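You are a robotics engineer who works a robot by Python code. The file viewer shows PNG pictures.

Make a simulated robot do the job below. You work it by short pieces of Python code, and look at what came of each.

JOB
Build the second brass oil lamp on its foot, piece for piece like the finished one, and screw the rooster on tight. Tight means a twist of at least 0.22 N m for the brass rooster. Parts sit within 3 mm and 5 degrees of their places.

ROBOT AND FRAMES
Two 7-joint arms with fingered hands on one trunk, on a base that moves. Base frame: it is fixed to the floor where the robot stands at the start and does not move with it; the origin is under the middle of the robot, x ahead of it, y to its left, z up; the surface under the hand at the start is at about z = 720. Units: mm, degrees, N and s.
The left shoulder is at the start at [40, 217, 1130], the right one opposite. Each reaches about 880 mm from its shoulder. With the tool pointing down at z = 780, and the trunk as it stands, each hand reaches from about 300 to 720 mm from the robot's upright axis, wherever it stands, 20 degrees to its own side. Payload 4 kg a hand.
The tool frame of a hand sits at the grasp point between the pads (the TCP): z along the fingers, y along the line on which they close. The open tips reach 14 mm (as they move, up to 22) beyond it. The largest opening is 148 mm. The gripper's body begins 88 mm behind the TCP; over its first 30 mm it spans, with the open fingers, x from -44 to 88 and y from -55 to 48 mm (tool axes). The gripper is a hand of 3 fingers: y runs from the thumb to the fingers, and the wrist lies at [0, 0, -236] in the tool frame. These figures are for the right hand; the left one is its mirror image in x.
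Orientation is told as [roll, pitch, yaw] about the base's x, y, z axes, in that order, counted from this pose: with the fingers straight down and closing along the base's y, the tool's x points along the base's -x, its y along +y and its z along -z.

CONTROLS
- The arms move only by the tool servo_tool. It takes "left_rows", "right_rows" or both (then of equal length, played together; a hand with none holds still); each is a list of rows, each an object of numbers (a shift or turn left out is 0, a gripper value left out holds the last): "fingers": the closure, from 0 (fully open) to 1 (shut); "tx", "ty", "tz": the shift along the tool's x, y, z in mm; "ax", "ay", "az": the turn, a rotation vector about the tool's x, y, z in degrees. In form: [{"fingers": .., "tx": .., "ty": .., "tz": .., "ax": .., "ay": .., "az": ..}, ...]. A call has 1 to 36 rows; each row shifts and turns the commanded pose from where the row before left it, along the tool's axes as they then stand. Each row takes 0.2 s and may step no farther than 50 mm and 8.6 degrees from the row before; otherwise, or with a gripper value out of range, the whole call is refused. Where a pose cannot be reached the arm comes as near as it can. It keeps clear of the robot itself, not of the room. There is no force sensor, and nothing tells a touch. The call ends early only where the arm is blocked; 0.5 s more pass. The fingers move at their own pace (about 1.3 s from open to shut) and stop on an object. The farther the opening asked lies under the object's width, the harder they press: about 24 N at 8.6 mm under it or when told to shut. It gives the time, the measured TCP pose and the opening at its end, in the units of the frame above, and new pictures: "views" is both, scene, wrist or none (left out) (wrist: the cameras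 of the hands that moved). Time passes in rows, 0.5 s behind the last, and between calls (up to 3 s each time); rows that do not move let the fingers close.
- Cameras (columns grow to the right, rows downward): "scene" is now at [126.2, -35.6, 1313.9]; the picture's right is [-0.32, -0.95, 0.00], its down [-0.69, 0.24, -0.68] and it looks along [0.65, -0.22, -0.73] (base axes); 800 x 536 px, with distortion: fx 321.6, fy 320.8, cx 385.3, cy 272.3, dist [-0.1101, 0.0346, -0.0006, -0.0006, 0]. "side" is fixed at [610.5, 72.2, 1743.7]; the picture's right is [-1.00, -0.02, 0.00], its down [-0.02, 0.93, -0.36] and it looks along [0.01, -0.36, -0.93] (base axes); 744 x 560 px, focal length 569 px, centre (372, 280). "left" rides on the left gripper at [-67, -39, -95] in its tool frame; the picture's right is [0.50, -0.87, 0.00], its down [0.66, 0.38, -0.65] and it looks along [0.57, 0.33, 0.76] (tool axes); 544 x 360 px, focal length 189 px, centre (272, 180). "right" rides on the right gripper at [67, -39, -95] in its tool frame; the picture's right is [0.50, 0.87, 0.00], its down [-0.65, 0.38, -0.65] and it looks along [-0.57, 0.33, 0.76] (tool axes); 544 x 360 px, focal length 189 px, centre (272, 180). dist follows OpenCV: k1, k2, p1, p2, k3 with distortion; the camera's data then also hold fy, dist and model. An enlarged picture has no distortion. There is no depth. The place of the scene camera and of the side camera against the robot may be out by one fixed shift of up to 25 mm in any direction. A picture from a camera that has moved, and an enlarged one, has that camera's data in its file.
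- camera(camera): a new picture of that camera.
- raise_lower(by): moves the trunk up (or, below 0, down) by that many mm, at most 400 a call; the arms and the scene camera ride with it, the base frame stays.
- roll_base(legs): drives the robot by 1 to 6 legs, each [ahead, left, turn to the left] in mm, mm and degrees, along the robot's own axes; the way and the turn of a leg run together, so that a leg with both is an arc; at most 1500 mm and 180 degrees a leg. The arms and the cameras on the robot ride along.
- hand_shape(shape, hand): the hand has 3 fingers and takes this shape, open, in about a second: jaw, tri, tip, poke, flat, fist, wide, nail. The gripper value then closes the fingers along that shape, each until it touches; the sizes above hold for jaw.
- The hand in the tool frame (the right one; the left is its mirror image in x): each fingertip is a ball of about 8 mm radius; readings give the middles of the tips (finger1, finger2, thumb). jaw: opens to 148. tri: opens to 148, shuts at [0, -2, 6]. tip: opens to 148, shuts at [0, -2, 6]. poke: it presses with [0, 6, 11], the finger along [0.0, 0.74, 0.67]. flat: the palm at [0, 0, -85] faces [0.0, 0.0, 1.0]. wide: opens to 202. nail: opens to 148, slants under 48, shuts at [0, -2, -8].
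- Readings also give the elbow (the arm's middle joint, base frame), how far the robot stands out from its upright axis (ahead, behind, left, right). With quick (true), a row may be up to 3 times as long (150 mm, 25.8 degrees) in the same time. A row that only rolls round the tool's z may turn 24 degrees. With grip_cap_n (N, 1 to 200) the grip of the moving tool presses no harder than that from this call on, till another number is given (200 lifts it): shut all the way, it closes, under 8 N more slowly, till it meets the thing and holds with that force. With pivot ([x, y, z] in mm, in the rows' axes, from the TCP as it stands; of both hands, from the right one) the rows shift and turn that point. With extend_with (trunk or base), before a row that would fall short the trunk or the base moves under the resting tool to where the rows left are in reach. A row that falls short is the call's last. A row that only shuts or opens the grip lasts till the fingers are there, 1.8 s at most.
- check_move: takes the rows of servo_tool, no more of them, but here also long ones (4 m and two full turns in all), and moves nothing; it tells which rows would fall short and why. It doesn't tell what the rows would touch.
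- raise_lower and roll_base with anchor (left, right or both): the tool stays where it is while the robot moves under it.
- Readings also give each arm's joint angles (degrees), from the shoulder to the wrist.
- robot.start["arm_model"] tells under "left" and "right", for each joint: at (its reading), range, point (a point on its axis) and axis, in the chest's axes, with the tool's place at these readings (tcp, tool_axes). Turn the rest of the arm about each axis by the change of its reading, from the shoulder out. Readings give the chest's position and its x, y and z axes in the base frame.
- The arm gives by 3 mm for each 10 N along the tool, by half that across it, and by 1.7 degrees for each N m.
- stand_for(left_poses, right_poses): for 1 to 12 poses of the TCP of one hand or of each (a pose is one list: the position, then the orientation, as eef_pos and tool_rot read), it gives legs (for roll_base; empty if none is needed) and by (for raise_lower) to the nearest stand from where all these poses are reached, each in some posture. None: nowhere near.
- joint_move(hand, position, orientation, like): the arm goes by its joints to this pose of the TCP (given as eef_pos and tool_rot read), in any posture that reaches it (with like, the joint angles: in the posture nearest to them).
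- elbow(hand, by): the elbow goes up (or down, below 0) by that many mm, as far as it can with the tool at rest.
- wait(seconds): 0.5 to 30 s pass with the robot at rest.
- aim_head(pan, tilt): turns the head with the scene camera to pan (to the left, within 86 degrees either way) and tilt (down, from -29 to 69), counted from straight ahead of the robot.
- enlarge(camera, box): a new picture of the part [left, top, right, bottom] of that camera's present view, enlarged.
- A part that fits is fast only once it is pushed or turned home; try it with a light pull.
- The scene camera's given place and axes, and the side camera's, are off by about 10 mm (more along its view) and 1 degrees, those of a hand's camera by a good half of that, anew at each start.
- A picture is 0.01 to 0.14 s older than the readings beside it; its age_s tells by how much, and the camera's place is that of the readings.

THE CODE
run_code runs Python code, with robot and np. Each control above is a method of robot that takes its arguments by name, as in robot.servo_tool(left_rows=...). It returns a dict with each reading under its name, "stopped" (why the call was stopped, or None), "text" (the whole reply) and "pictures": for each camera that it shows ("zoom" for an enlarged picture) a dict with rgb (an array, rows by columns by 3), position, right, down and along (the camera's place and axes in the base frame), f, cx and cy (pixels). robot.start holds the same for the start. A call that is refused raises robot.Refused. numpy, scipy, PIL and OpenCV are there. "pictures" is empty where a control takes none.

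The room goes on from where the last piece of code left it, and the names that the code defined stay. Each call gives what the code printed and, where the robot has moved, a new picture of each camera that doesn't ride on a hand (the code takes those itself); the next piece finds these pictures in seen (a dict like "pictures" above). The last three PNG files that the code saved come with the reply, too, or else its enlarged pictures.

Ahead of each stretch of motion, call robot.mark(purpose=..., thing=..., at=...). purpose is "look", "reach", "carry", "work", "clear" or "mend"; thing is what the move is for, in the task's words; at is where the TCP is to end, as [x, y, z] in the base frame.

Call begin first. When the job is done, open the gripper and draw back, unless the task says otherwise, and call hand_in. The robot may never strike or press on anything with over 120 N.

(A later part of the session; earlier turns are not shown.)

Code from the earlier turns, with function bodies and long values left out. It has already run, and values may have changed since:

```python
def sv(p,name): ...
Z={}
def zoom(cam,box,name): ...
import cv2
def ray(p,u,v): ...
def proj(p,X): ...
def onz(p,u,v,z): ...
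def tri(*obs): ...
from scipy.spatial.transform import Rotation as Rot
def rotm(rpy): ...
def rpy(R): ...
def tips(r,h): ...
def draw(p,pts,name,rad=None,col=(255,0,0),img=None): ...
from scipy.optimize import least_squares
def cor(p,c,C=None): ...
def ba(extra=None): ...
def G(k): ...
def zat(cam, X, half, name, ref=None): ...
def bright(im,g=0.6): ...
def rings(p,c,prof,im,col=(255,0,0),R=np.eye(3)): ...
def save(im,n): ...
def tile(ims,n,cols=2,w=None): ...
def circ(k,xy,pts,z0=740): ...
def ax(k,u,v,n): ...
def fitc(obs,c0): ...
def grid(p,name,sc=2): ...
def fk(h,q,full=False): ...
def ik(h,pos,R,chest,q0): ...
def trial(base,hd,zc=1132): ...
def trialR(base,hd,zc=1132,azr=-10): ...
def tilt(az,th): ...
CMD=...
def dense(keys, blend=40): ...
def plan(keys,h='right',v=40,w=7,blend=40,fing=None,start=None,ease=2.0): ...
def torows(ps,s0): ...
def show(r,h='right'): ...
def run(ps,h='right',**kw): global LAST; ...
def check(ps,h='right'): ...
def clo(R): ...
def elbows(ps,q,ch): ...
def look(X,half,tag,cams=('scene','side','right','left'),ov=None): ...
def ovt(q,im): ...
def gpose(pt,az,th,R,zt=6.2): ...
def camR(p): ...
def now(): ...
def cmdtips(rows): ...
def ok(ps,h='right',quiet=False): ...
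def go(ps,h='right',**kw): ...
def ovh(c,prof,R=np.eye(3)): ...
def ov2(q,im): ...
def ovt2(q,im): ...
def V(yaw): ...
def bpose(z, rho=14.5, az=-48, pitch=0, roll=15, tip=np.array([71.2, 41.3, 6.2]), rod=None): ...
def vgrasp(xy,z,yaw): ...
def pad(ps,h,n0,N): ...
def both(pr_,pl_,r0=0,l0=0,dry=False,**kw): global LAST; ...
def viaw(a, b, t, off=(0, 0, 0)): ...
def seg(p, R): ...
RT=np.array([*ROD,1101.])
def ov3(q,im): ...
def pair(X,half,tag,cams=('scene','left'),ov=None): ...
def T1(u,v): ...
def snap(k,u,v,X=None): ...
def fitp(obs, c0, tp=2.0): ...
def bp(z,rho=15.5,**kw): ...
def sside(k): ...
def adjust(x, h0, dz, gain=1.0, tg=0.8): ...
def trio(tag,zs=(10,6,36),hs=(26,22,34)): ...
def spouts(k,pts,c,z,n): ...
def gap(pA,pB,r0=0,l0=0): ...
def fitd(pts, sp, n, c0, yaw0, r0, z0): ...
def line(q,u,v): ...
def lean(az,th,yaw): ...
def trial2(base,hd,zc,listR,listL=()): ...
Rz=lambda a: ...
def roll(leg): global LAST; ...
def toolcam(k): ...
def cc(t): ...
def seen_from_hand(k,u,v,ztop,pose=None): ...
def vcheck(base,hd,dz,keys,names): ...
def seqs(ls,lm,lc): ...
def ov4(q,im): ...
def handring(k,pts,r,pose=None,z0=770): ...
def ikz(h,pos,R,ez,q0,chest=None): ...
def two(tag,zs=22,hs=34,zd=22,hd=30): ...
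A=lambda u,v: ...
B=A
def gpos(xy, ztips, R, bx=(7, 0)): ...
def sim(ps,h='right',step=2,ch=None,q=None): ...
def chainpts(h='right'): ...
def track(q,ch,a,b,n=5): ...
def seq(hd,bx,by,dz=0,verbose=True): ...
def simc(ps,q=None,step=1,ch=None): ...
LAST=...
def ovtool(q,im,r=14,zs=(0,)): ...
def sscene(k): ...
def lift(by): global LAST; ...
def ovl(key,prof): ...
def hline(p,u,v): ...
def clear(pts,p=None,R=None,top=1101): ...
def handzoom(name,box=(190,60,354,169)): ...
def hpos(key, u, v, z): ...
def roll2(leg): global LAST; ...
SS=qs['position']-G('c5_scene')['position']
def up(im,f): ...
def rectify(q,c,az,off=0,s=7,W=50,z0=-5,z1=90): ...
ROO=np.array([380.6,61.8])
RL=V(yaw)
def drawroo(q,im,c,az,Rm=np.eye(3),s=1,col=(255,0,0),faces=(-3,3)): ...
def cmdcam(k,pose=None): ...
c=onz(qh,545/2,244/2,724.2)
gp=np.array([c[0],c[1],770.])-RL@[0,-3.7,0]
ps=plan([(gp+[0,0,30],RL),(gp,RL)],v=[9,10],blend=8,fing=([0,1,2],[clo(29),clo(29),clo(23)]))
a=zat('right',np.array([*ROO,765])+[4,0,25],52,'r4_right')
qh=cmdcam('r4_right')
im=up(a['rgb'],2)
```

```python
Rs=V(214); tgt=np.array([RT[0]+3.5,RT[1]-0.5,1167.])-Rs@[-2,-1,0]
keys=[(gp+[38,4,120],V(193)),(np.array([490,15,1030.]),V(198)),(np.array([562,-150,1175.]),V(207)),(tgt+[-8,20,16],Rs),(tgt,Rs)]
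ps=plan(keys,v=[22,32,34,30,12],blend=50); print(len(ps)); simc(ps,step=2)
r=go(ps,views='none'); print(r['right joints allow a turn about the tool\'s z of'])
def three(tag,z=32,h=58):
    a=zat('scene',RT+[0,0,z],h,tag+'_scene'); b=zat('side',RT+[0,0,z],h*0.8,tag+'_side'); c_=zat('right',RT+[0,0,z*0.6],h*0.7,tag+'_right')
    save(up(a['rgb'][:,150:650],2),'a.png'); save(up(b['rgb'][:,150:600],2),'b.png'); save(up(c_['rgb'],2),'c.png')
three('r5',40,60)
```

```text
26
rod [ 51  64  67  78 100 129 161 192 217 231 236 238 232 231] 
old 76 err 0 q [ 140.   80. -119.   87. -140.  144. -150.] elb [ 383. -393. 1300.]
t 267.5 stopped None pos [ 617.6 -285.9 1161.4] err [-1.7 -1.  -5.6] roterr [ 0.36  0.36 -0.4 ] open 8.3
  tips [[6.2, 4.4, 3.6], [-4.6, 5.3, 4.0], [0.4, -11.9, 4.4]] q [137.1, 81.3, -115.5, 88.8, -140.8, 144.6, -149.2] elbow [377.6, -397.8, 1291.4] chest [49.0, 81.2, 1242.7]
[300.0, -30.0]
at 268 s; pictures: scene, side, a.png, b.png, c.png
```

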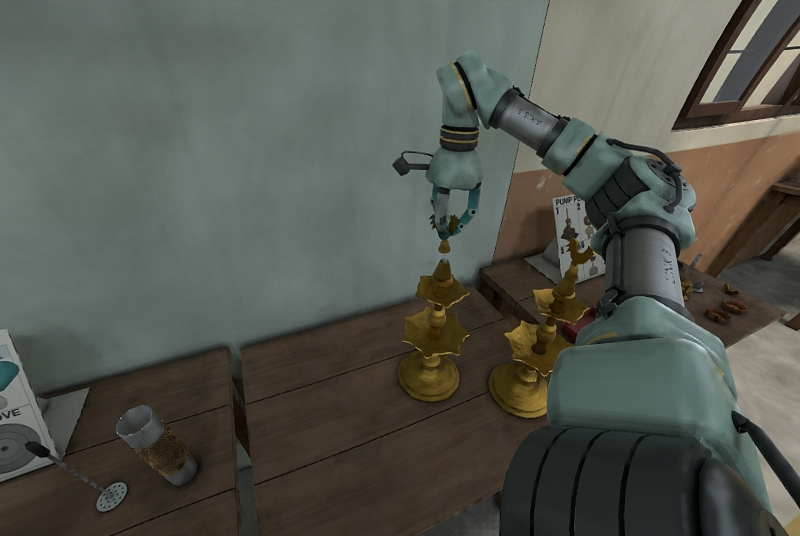

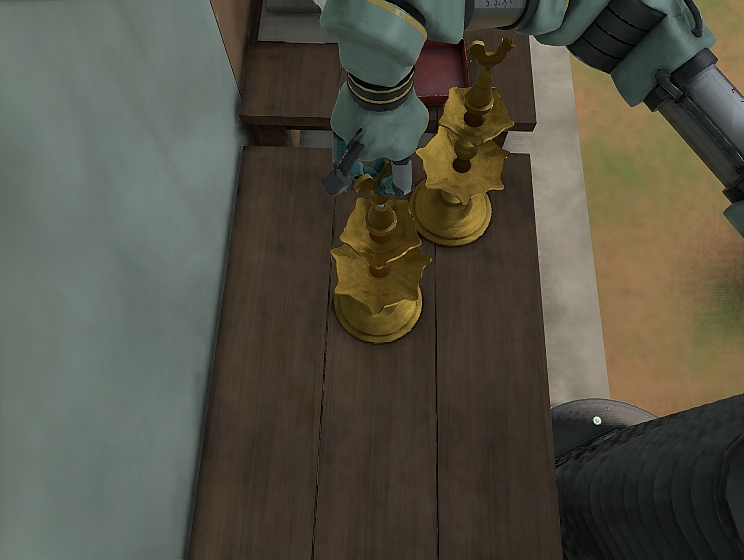

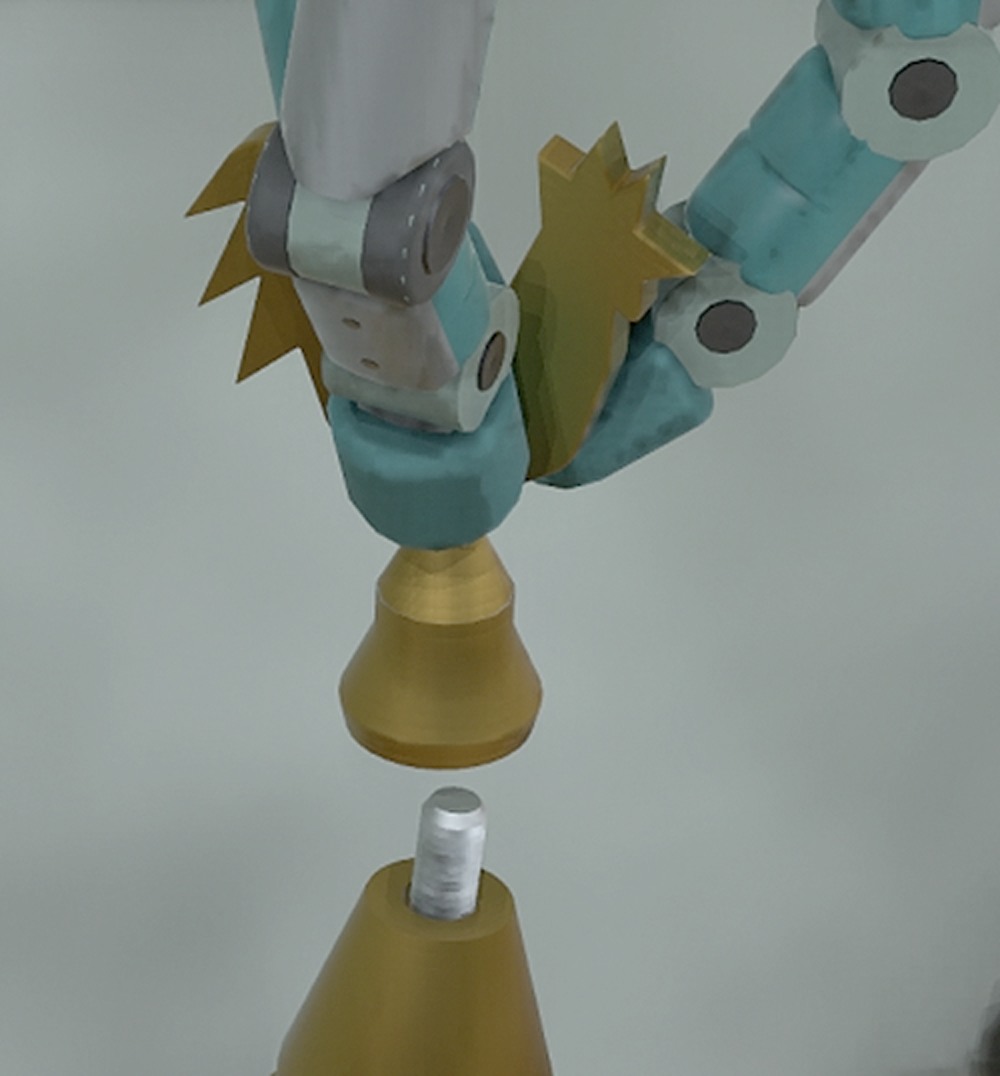

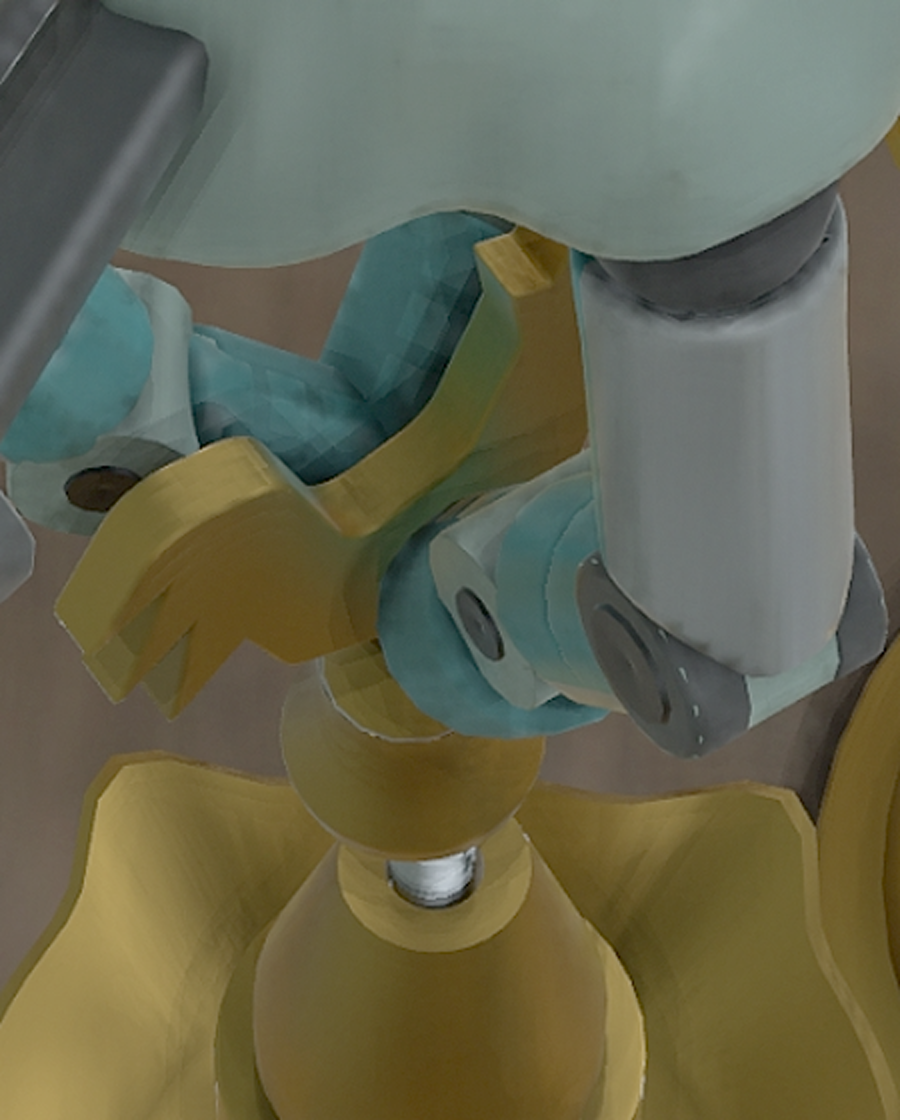

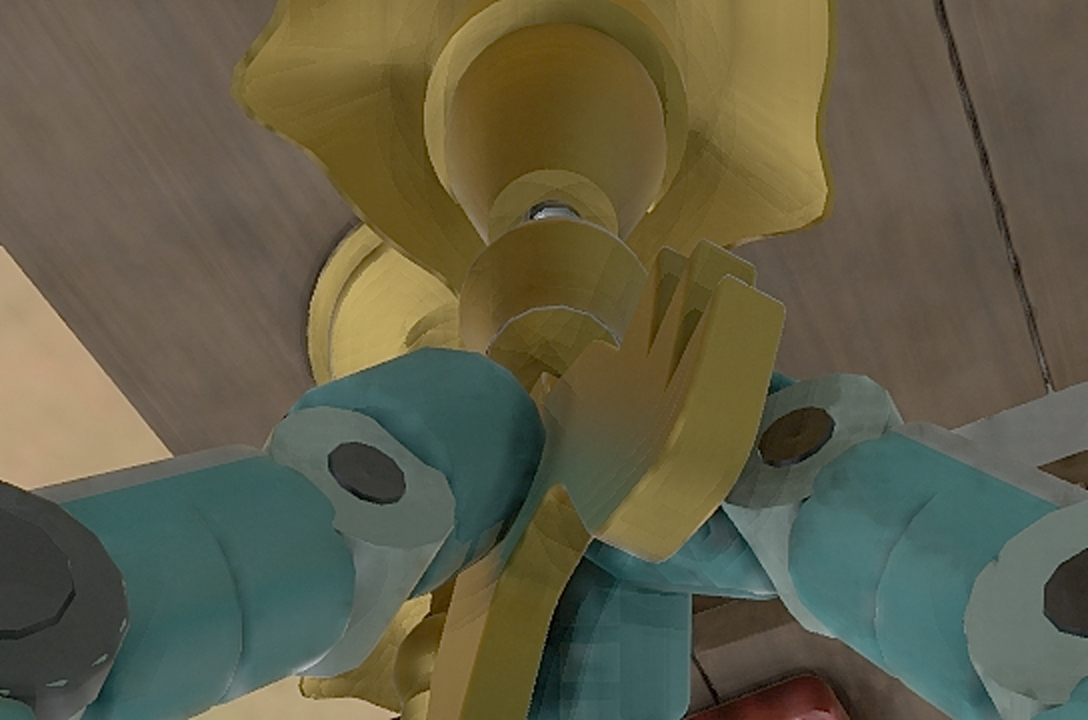

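```python
a=zat('side',np.array([474.5,-481,1125]),42,'o1_side'); b=zat('scene',np.array([474.5,-481,1125]),52,'o1_scene')
save(up(a['rgb'][:,100:650],2),'a.png'); save(up(b['rgb'][:,150:650],2),'b.png')
```

```text
at 268 s; pictures: a.png, b.png
```

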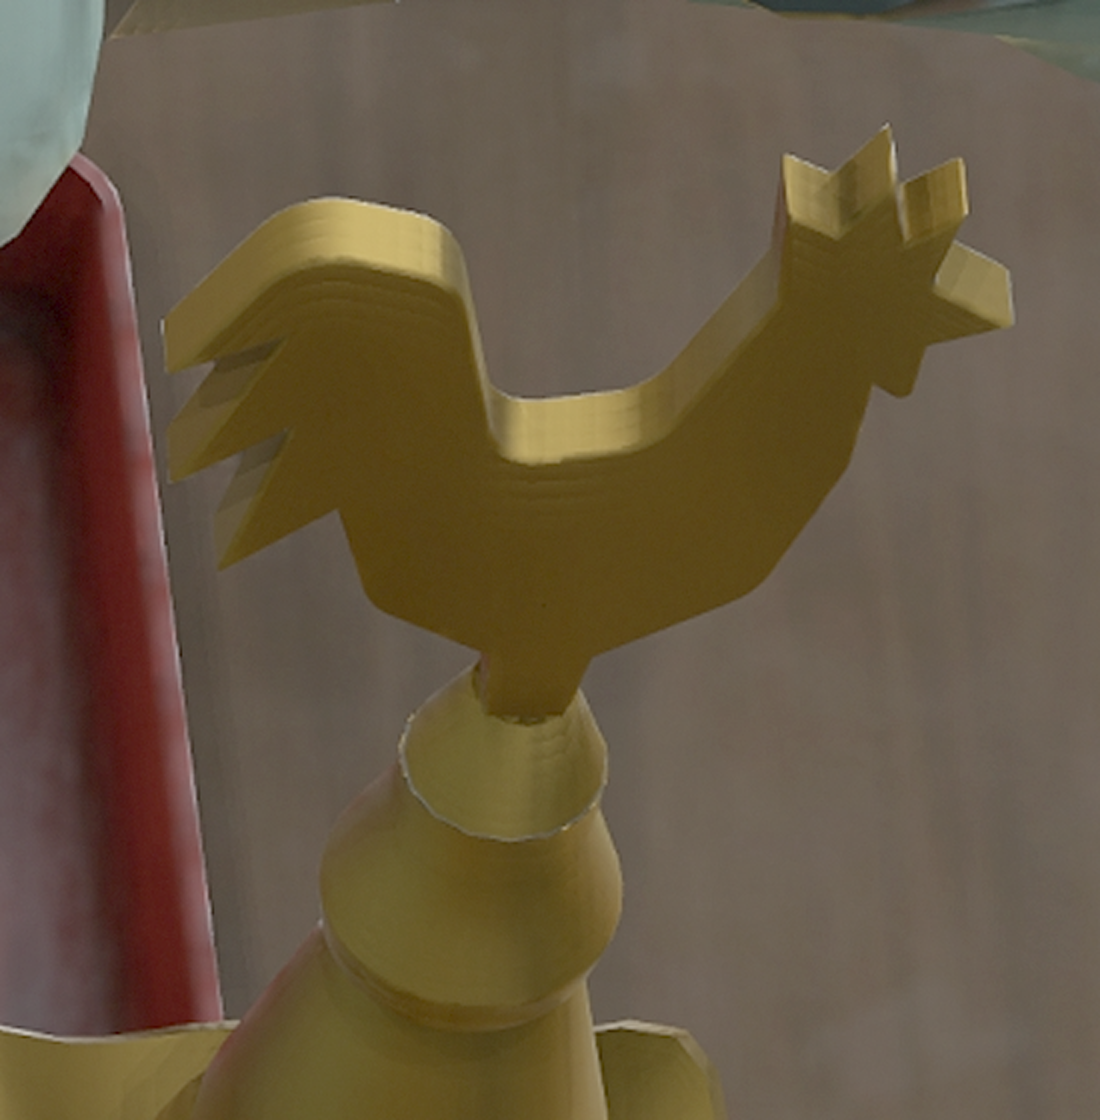

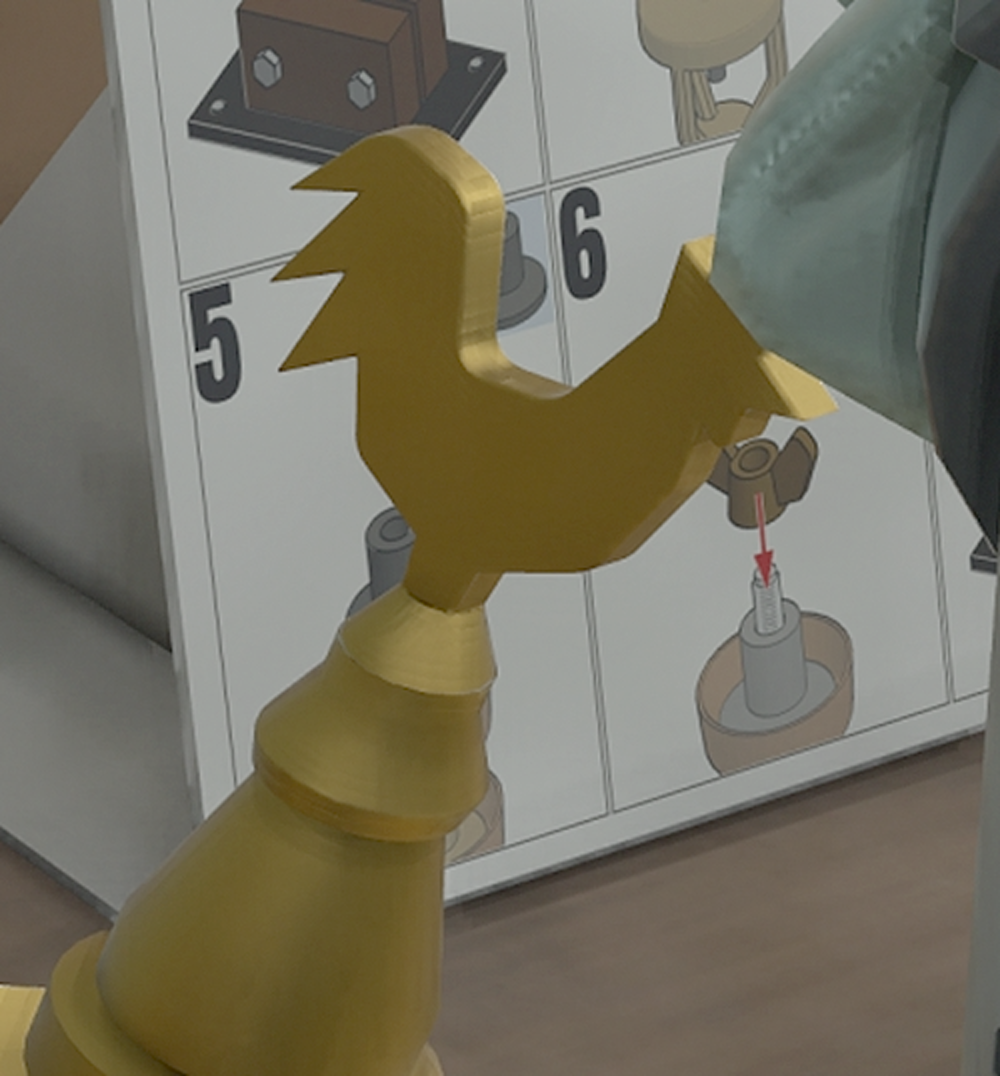

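```python
F0={'T1':(31,57),'T2':(29,47),'T3':(25,38),'N3':(18,43),'CR':(-10,73),'CM':(-15,77),'BK':(-27,65),'WT':(-20,58)}; FN=list(F0)
O=lambda u,v:(u/2+100-.25,v/2-.25); C2=lambda u,v:(u/2-.25,v/2-.25)
od=sside('o1_side'); os_=G('o1_scene')
old_pts=[(0,O(*p),n,y) for p,n,y in [((168,373),'T1',3),((172,481),'T2',3),((219,571),'T3',3),((338,511),'N3',3),((789,217),'CR',3),((1015,324),'BK',3),((908,398),'WT',3),((164,323),'T1',-3),((785,153),'CR',-3),((887,123),'CM',-3),((1009,269),'BK',-3)]]
old_pts+=[(1,A(*p),n,y) for p,n,y in [((289,188),'T1',3),((270,281),'T2',3),((278,372),'T3',3),((357,355),'N3',3),((684,241),'CR',3),((805,421),'BK',3),((836,405),'BK',-3),((727,447),'WT',3)]]
old_r=[(0,O(*p),0) for p in [(399,755),(606,765),(500,840),(440,822),(570,827)]]+[(0,O(*p),1) for p in [(320,885),(622,890),(470,1005)]]+[(0,O(470,1030),2)]
old_r+=[(1,A(*p),0) for p in [(337,637),(496,670),(440,694),(380,680)]]+[(1,A(*p),1) for p in [(256,735),(490,770),(400,820),(320,797)]]+[(1,A(*p),2) for p in [(400,841),(300,813)]]
aa=np.linspace(0,2*np.pi,721)
def resid(cams,c,M,feat,rg,pts,rs,sig=0.2):
    out=[]
    for i,uv,n,y in pts:
        q=cams[i]; s=((c-q['position'])@q['along'])/q['f']; out+=list((proj(q,c+M@[feat[n][0],y,feat[n][1]])[0]-uv)*s/sig)
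    for i,uv,k in rs:
        q=cams[i]; s=((c-q['position'])@q['along'])/q['f']; z,r_=rg[k]
        U=proj(q,c+np.stack([r_*np.cos(aa),r_*np.sin(aa),z+0*aa],1)@M.T); j=np.argmin(((U-uv)**2).sum(1)[:-1]); t=U[j+1]-U[j-1 if j else -2]; t/=np.linalg.norm(t); e=np.array(uv)-U[j]; out.append((t[0]*e[1]-t[1]*e[0])*s/(sig*0.7))
    return out
def shifted(q,d): q=dict(q); q['position']=q['position']+d; return q
def fo(x):
    feat={n:x[11+2*i:13+2*i] for i,n in enumerate(FN)}; rg=[(x[6],x[7]),(x[8],x[9]),(0,x[10])]
    return np.array(resid([od,shifted(os_,x[3:6])],np.array([x[0],x[1],1088.5]),Rz(x[2]),feat,rg,old_pts,old_r)+list((x[3:6]-SS)/2.5))
s=least_squares(fo,[474.5,-481,-2,*SS,17,8,4,12,11]+[v for n in FN for v in F0[n]]); xo=s.x
FEAT={n:xo[11+2*i:13+2*i] for i,n in enumerate(FN)}; RG=[(xo[6],xo[7]),(xo[8],xo[9]),(0,xo[10])]
print(xo[:11].round(2),{n:v.round(1) for n,v in FEAT.items()},np.abs(s.fun).max().round(1),s.fun.std().round(2))
def fitroo(cams,pts,rs,c0,az0,free=()):
    def f(x):
        M=Rot.from_rotvec(np.radians([x[3],x[4],0])).as_matrix()@Rz(x[5]); cs=list(cams); pr=[]
        for j,i in enumerate(free): cs[i]=shifted(cs[i],x[6+3*j:9+3*j]); pr+=list(x[6+3*j:9+3*j]/2.0)
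        return np.array(resid(cs,x[:3],M,FEAT,RG,pts,rs)+pr+[x[3]/10,x[4]/10])
    s=least_squares(f,[*c0,0,0,az0]+[0]*3*len(free)); sd=np.sqrt(np.diag(np.linalg.pinv(s.jac.T@s.jac)))
    print('bottom - rod tip',(s.x[:3]-RT).round(2),'tilt',s.x[3:5].round(2),'az',s.x[5].round(1),'sd',sd[:6].round(2),'shift',s.x[6:].round(1),'\nres',s.fun.round(1)); return s.x
qs=snap('r5_scene',*A(455,799)); qd=sside('r5_side'); qh=cmdcam('r5_right',(np.array(LAST['right_eef_pos'])-[2,-1.5,1.5],rotm(LAST['right_tool_rot'])))
print((qs['position']-G('r5_scene')['position']).round(1))
pts=[(0,A(*p),n,y) for p,n,y in [((186,215),'T1',3),((199,304),'T2',3),((237,382),'T3',3),((300,348),'N3',3),((540,155),'CR',3),((557,135),'CR',-3),((615,121),'CM',-3),((695,277),'BK',3),((636,322),'WT',3)]]
pts+=[(1,B(*p),n,y) for p,n,y in [((55,612),'T1',-3),((117,703),'T2',3),((171,718),'T3',3),((246,641),'N3',3),((515,296),'CR',3),((476,243),'CR',-3)]]
ph=[(2,C2(*p),n,y) for p,n,y in [((722,277),'T1',3),((783,304),'T1',-3),((706,240),'T2',3),((755,268),'T2',-3),((661,248),'T3',3),((620,348),'N3',3)]]
rs=[(0,A(*p),0) for p in [(377,590),(514,592),(446,624)]]+[(0,A(*p),1) for p in [(339,692),(542,692),(445,745)]]+[(0,A(*p),2) for p in [(445,769),(380,755),(510,752)]]
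rs+=[(1,B(*p),0) for p in [(323,690),(400,741),(450,735)]]+[(1,B(*p),1) for p in [(281,735),(544,745)]]
rh=[(2,C2(*p),0) for p in [(488,350),(555,307),(618,342)]]+[(2,C2(*p),1) for p in [(460,310),(645,290)]]
x=fitroo([qs,qd],pts,rs,RT+[0,0,12],34)
x2=fitroo([qs,qd,qh],pts+ph,rs+rh,RT+[0,0,12],34,free=(2,))
```

```text
[ 4.7390e+02 -4.7901e+02 -4.3000e-01 -8.0000e-02 -1.2600e+00 -4.9300e+00
  1.7650e+01  7.8800e+00  3.8200e+00  1.1880e+01  1.0880e+01] {'T1': array([32.4, 59.6]), 'T2': array([30.4, 49.2]), 'T3': array([25.5, 40.2]), 'N3': array([17.8, 46.8]), 'CR': array([-9.1, 76.4]), 'CM': array([-15.8,  79.1]), 'BK': array([-27.3,  65.9]), 'WT': array([-21.7,  59.2])} 4.2 1.16
[-1.8  1.4 -3.6]
bottom - rod tip [ 2.16  2.31 10.97] tilt [-3.66  1.41] az 34.4 sd [0.08 0.09 0.07 0.1  0.09 0.18] shift [] 
res [-0.2  2.2  0.7 -0.2  0.5  0.1  0.3 -1.5 -0.8  0.2  1.9 -1.8  3.1 -0.2
 -1.4 -0.8  1.3 -0.8 -1.8 -2.8  0.5  1.   0.7  2.5  0.1  0.1  0.4  2.4
 -0.9  1.4  0.1 -1.  -0.4 -0.6 -1.5  0.1  1.2  0.2 -0.   0.4 -2.4 -0.7
 -2.2 -0.5 -0.4  0.1]
bottom - rod tip [ 1.97  2.27 10.96] tilt [-3.69  1.71] az 34.2 sd [0.07 0.08 0.07 0.09 0.08 0.15] shift [3.4 4.2 5.3] 
res [-0.4  2.5  0.7  0.1  0.6  0.5  0.3 -1.4 -1.6 -0.4  1.3 -2.2  2.3 -0.7
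 -2.  -1.5  0.8 -1.4 -2.6 -2.8 -0.1  1.   0.4  2.4 -0.4  0.1 -0.7  2.5
 -1.9  1.5 -0.8 -2.2  2.3  3.7 -5.9  0.8  1.5  4.4 -0.8 -0.5 -1.4  0.3
  0.5 -1.6 -0.6  0.1 -2.4 -0.2  0.7  0.  -0.8  1.1 -2.3 -0.9 -1.  -1.6
 -0.8 -4.1 -1.  -1.  -5.9  1.7  2.1  2.6 -0.4  0.2]
at 268 s; pictures: none, as the robot has not moved
```

```python
x=(x+x2[:6])/2
p1,R1=adjust(x,48,-7.5,gain=1.0,tg=1.0); print(p1,rpy(R1))
r=go(plan([(p1,R1)],v=3,w=1.4),views='none')
three('r6',34,60)
```

```text
[ 615.94751198 -290.27929812 1159.3834873 ] [  -2.17918413    3.34664562 -146.06366883]
t 269.0 stopped None pos [ 614.  -290.9 1154.4] err [-1.9 -0.6 -5. ] roterr [ 0.38  0.55 -0.3 ] open 8.3
  tips [[6.2, 4.4, 3.6], [-4.6, 5.3, 4.0], [0.4, -11.9, 4.4]] q [136.8, 84.5, -113.7, 89.2, -138.3, 141.9, -148.8] elbow [370.6, -405.8, 1280.4] chest [48.9, 80.9, 1242.7]
at 269 s; pictures: scene, side, a.png, b.png, c.png
```

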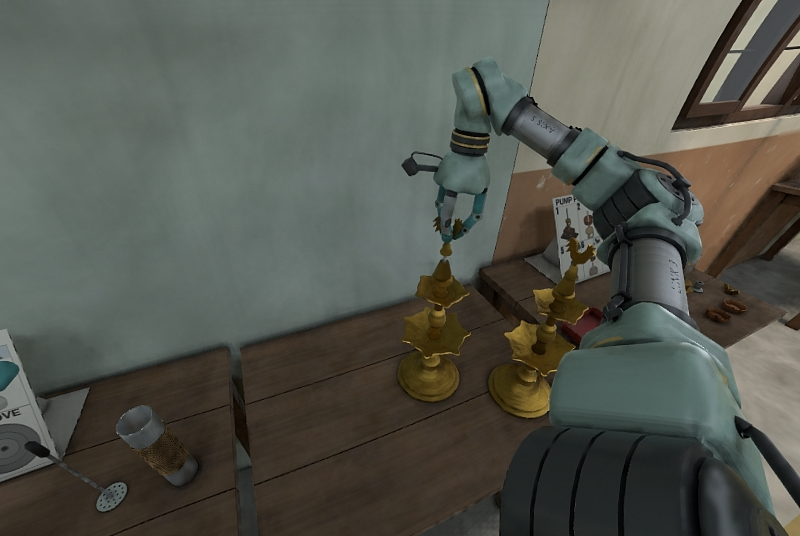

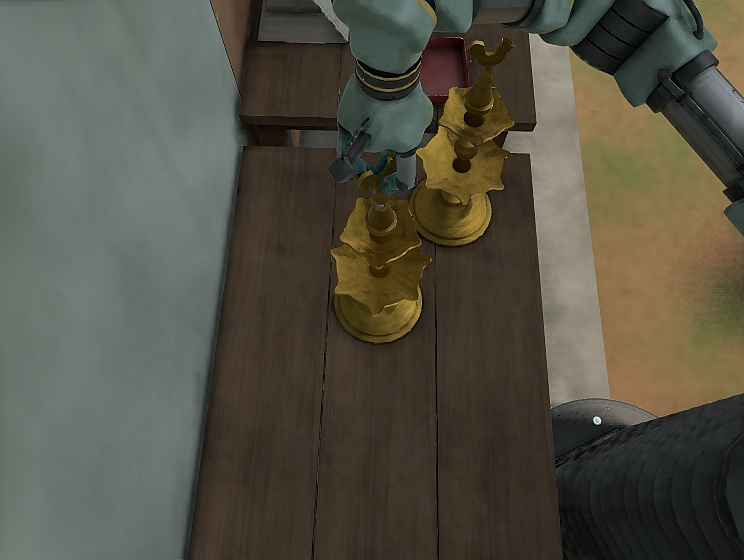

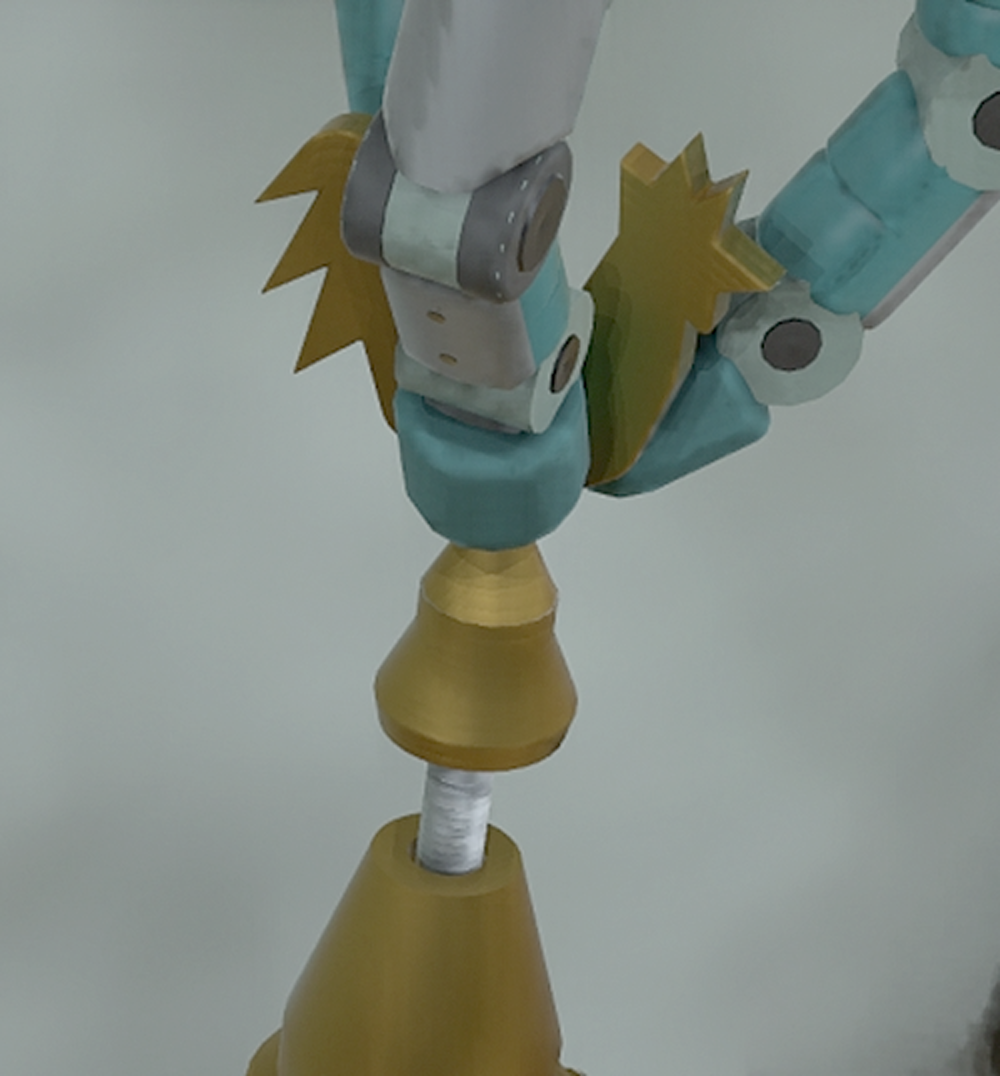

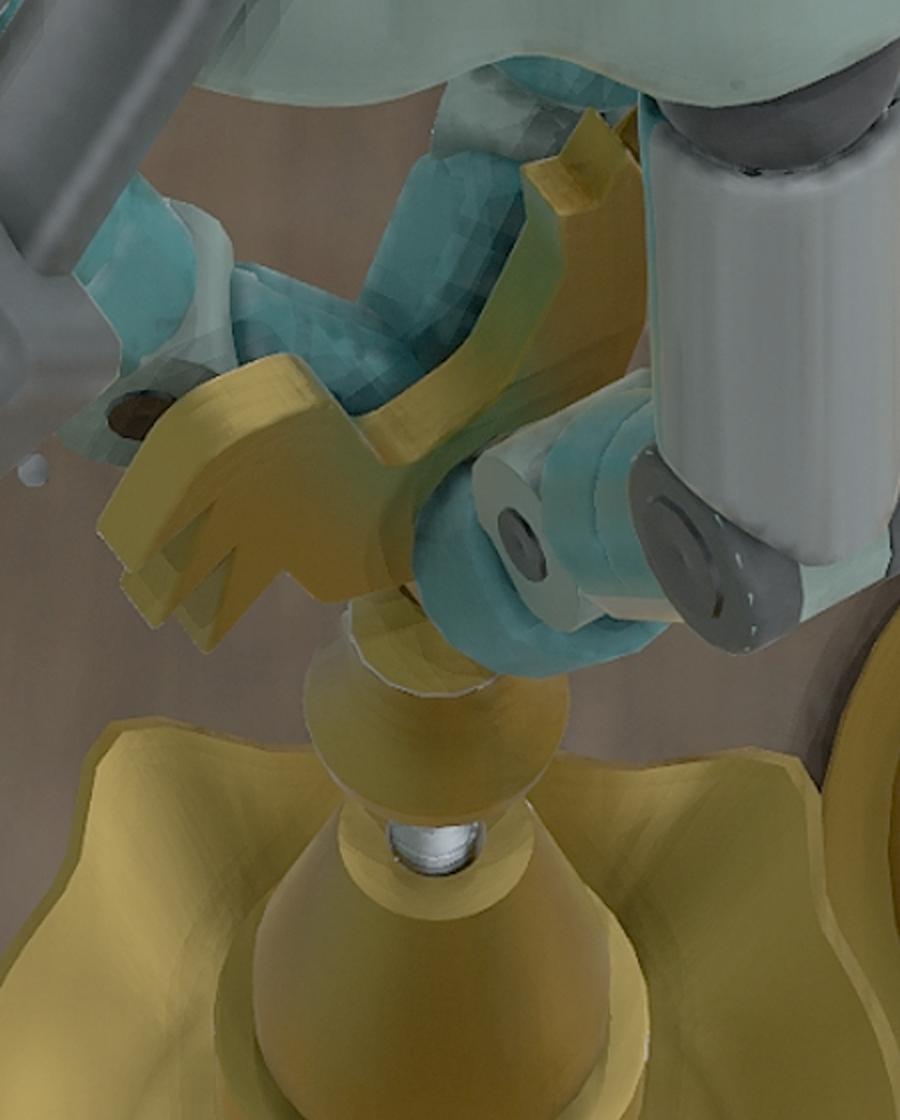

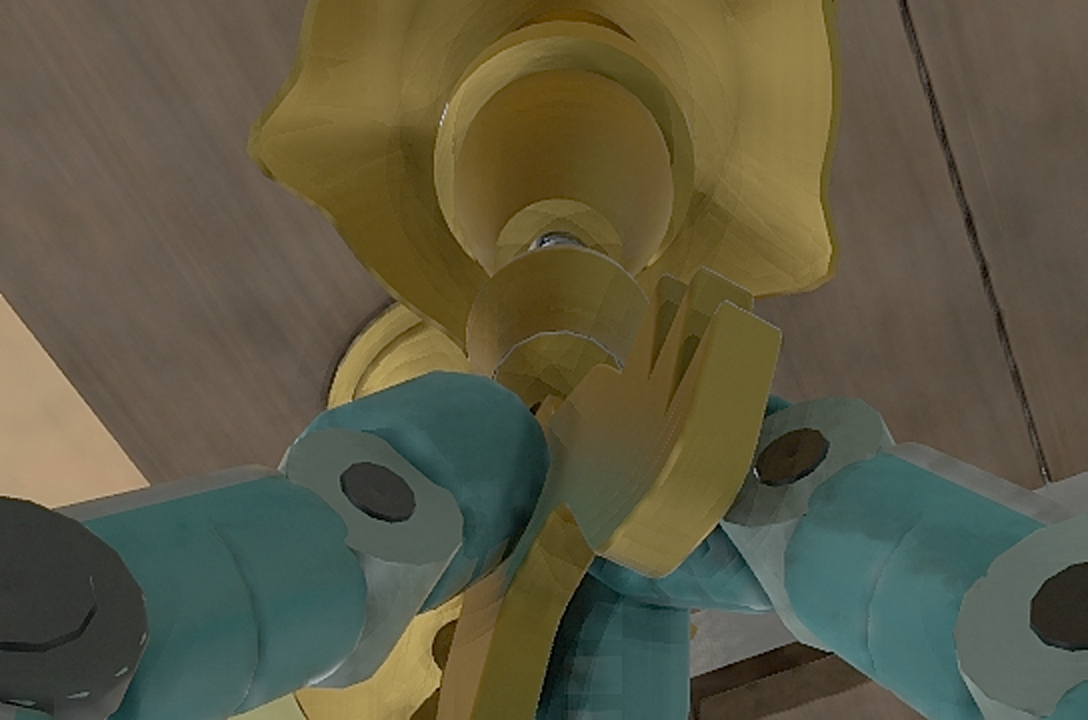

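```python
CT=onz(snap('r5_scene',*A(455,799)),*A(440,899),1088.5); print('cone top',CT.round(1),onz(sside('r5_side'),*B(435,868),1088.5).round(1))
qs=snap('r6_scene',*A(447,854),CT); qd=sside('r6_side'); print((qs['position']-G('r6_scene')['position']).round(1))
pts=[(0,A(*p),n,y) for p,n,y in [((256,202),'T1',3),((262,293),'T2',3),((295,372),'T3',3),((360,340),'N3',3),((622,161),'CR',3),((640,142),'CR',-3),((701,131),'CM',-3),((769,292),'BK',3),((708,334),'WT',3)]]
pts+=[(1,B(*p),n,y) for p,n,y in [((97,529),'T1',-3),((157,630),'T2',3),((208,653),'T3',3),((285,571),'N3',3),((563,217),'CR',3),((522,166),'CR',-3),((589,108),'CM',-3)]]
rs=[(0,A(*p),0) for p in [(420,585),(557,597),(490,625)]]+[(0,A(*p),1) for p in [(375,688),(577,702),(480,748)]]+[(0,A(*p),2) for p in [(480,771),(420,757),(540,760)]]
rs+=[(1,B(*p),0) for p in [(350,635),(432,696),(490,682)]]+[(1,B(*p),1) for p in [(304,700),(569,703)]]
x=fitroo([qs,qd],pts,rs,RT+[0,0,3],34)
```

```text
cone top [ 611.3 -282.9 1088.5] [ 613.4 -283.6 1088.5]
[-1.9  1.5 -3.6]
bottom - rod tip [ 0.18 -0.9   4.55] tilt [0.05 0.13] az 34.6 sd [0.08 0.09 0.07 0.1  0.08 0.17] shift [] 
res [-0.2  1.7  0.9 -1.1  0.3  0.1  1.7 -0.8 -0.2  0.   1.5 -1.5  2.1  0.3
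 -0.2 -1.1  0.9 -1.1 -1.4 -1.7  0.2  0.6  0.3  2.1 -0.3  1.  -0.3  1.9
 -0.7  1.   0.4  0.8  0.8 -1.7 -1.  -0.9 -1.6  1.   1.   0.5  0.3 -0.9
 -2.8 -2.1 -1.5 -0.   0.   0. ]
at 269 s; pictures: none, as the robot has not moved
```

```python
p2,R2=adjust(x,48,-3.5,gain=0.9,tg=0)
robot.mark(purpose='carry',thing='brass rooster',at=[float(v) for v in (p2-[0,0,4]).round(0)])
r=go([(p2+[0,0,2],R2,None),(p2,R2,None),(p2-[0,0,1.5],R2,None),(p2-[0,0,3],R2,None),(p2-[0,0,4],R2,None)],views='none')
def nutview(tag):
    a=zat('scene',RT+[0,0,30],60,tag+'_scene'); b=zat('side',RT+[0,0,30],48,tag+'_side')
    save(up(a['rgb'][:,150:650],2),'a.png'); save(up(b['rgb'][:,150:600],2),'b.png')
nutview('r7')
```

```text
t 270.3 stopped None pos [ 613.7 -291.2 1146.4] err [-2.1 -1.7 -5.5] roterr [ 0.38  0.55 -0.3 ] open 8.3
  tips [[6.2, 4.4, 3.6], [-4.6, 5.3, 4.0], [0.4, -11.9, 4.4]] q [135.7, 85.1, -113.5, 90.0, -137.3, 140.2, -147.3] elbow [367.5, -406.1, 1269.5] chest [49.0, 81.1, 1242.7]
at 270 s; pictures: scene, side, a.png, b.png
```

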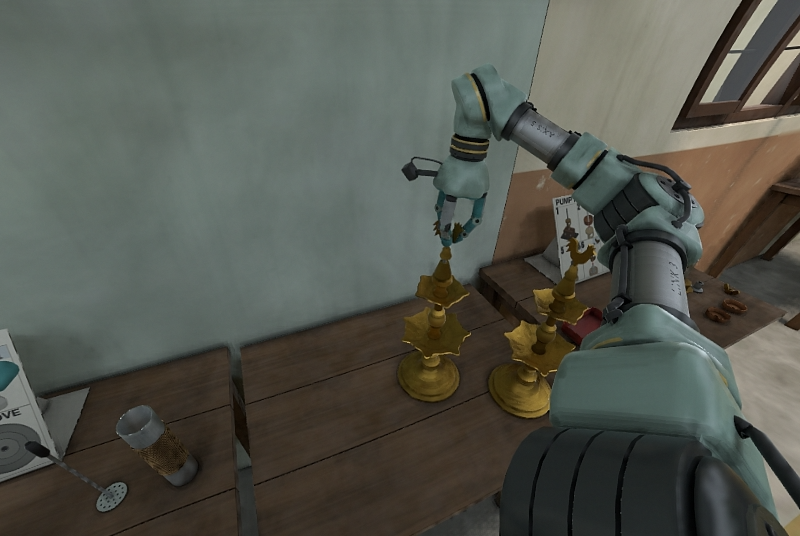

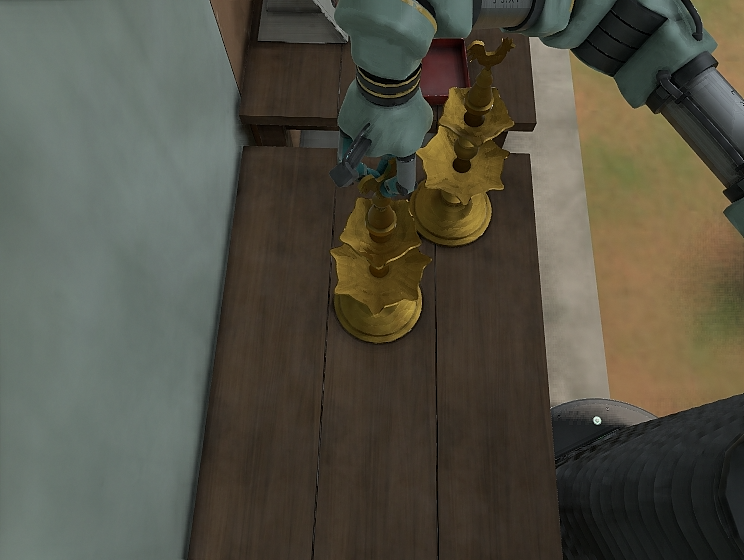

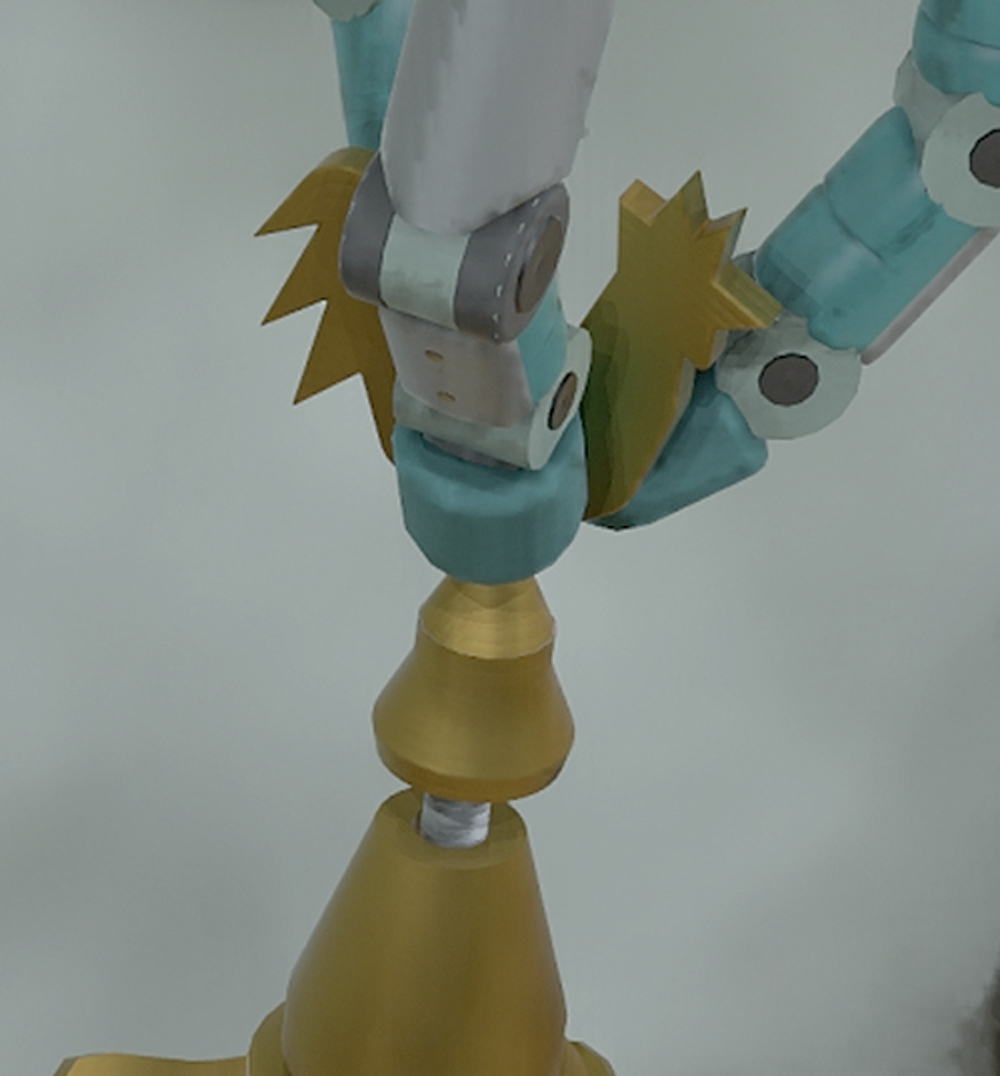

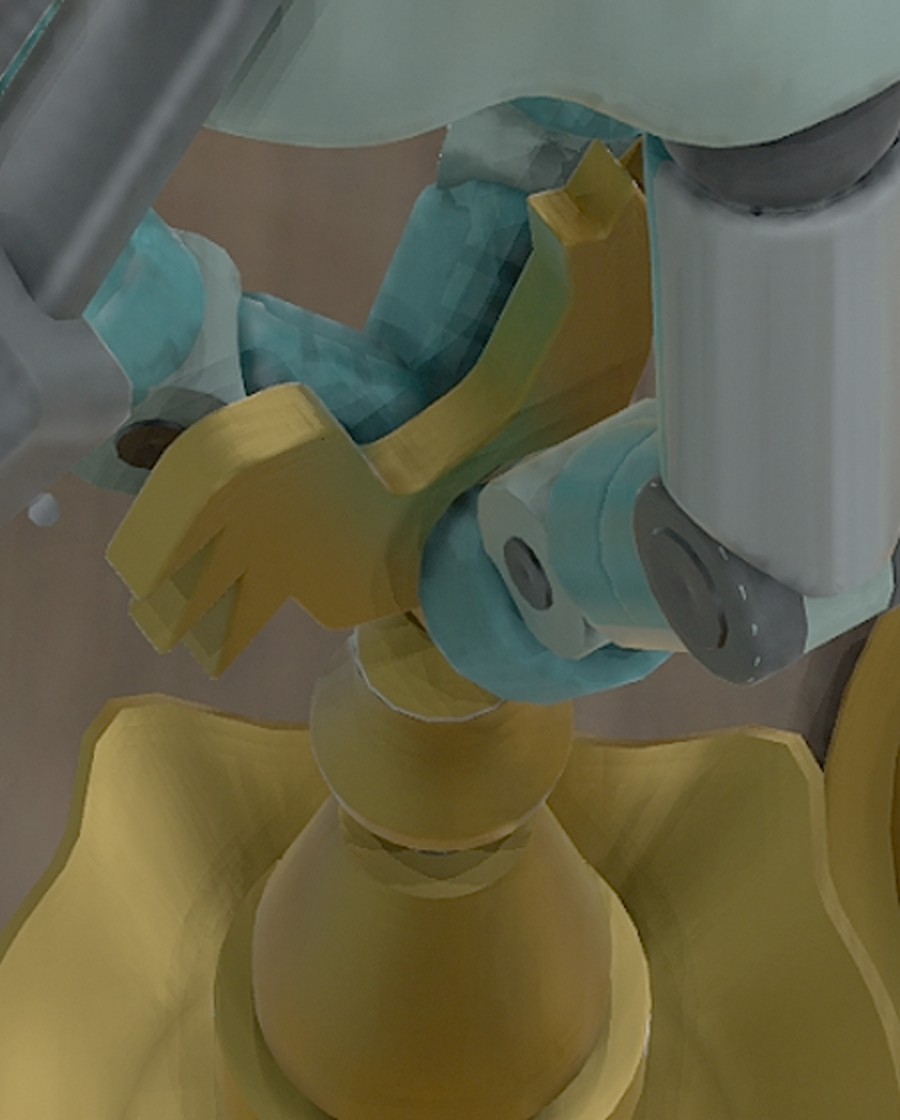

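```python
qs=snap('r7_scene',*A(451,827),CT); qd=sside('r7_side'); print((qs['position']-G('r7_scene')['position']).round(1))
pts=[(0,A(*p),n,y) for p,n,y in [((254,235),'T1',3),((260,325),'T2',3),((293,404),'T3',3),((358,372),'N3',3),((620,198),'CR',3),((637,179),'CR',-3),((699,169),'CM',-3),((766,328),'BK',3),((704,370),'WT',3)]]
pts+=[(1,B(*p),n,y) for p,n,y in [((105,556),'T1',-3),((164,655),'T2',3),((215,679),'T3',3),((291,596),'N3',3),((569,247),'CR',3),((528,196),'CR',-3),((595,138),'CM',-3)]]
rs=[(0,A(*p),0) for p in [(418,618),(554,630),(487,658)]]+[(0,A(*p),1) for p in [(372,718),(574,732),(477,779)]]+[(0,A(*p),2) for p in [(477,802),(417,788),(537,791)]]
rs+=[(1,B(*p),0) for p in [(356,662),(438,721),(496,707)]]+[(1,B(*p),1) for p in [(311,725),(573,728)]]
x=fitroo([qs,qd],pts,rs,RT+[0,0,-3],34)
```

```text
[-1.9  1.5 -3.5]
bottom - rod tip [-0.4  -0.57 -3.18] tilt [0.2  0.13] az 34.5 sd [0.08 0.09 0.07 0.1  0.08 0.17] shift [] 
res [ 0.1  1.8  1.1 -0.9  0.3  0.   1.6 -0.3 -0.5  0.1  1.8 -1.7  1.6 -0.1
 -0.4 -0.3  1.4 -0.9 -1.4 -2.   0.4  0.9  0.3  1.7  0.   1.4 -0.5  1.8
 -0.8  0.9  0.2  1.   0.2 -1.5 -0.3 -0.8 -1.2  0.7  0.9  0.6  0.4 -0.4
 -2.3 -1.6 -1.9 -0.7  0.   0. ]
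at 270 s; pictures: none, as the robot has not moved
```

```python
p,R=CMD['right']; p3=p+[0.3,0.4,-3]
r=go([(p+(p3-p)*u,R,None) for u in (0.4,0.75,1)],views='none')
nutview('r8')
def shift_between(k1,k2,box,cam='scene'):
    # shift (in 2x crop pixels) of a patch of picture k1 in picture k2
    g1=cv2.cvtColor(up(Z[k1]['rgb'][:,150:650],2),cv2.COLOR_RGB2GRAY); g2=cv2.cvtColor(up(Z[k2]['rgb'][:,150:650],2),cv2.COLOR_RGB2GRAY)
    t=g1[box[1]:box[3],box[0]:box[2]]; m=cv2.matchTemplate(g2,t,cv2.TM_CCOEFF_NORMED); _,v,_,l=cv2.minMaxLoc(m); return np.array(l)-box[:2],round(v,3)
for nm,b in (('nut',(360,610,590,790)),('cone',(270,850,580,1060)),('thumb',(380,380,600,590)),('tail',(240,140,345,420))): print(nm,shift_between('r7_scene','r8_scene',b))
```

```text
t 271.2 stopped None pos [ 614.9 -290.9 1143.8] err [-1.2 -1.8 -5.1] roterr [ 0.38  0.55 -0.3 ] open 8.3
  tips [[6.2, 4.4, 3.6], [-4.6, 5.3, 4.0], [0.4, -11.9, 4.4]] q [135.1, 85.3, -113.5, 90.0, -136.6, 139.2, -146.7] elbow [365.9, -409.0, 1272.5] chest [49.0, 81.1, 1242.7]
nut (array([-7, 24]), 0.973)
cone (array([0, 0]), 0.997)
thumb (array([-7, 25]), 0.986)
tail (array([-6, 26]), 0.993)
at 271 s; pictures: scene, side, a.png, b.png
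```

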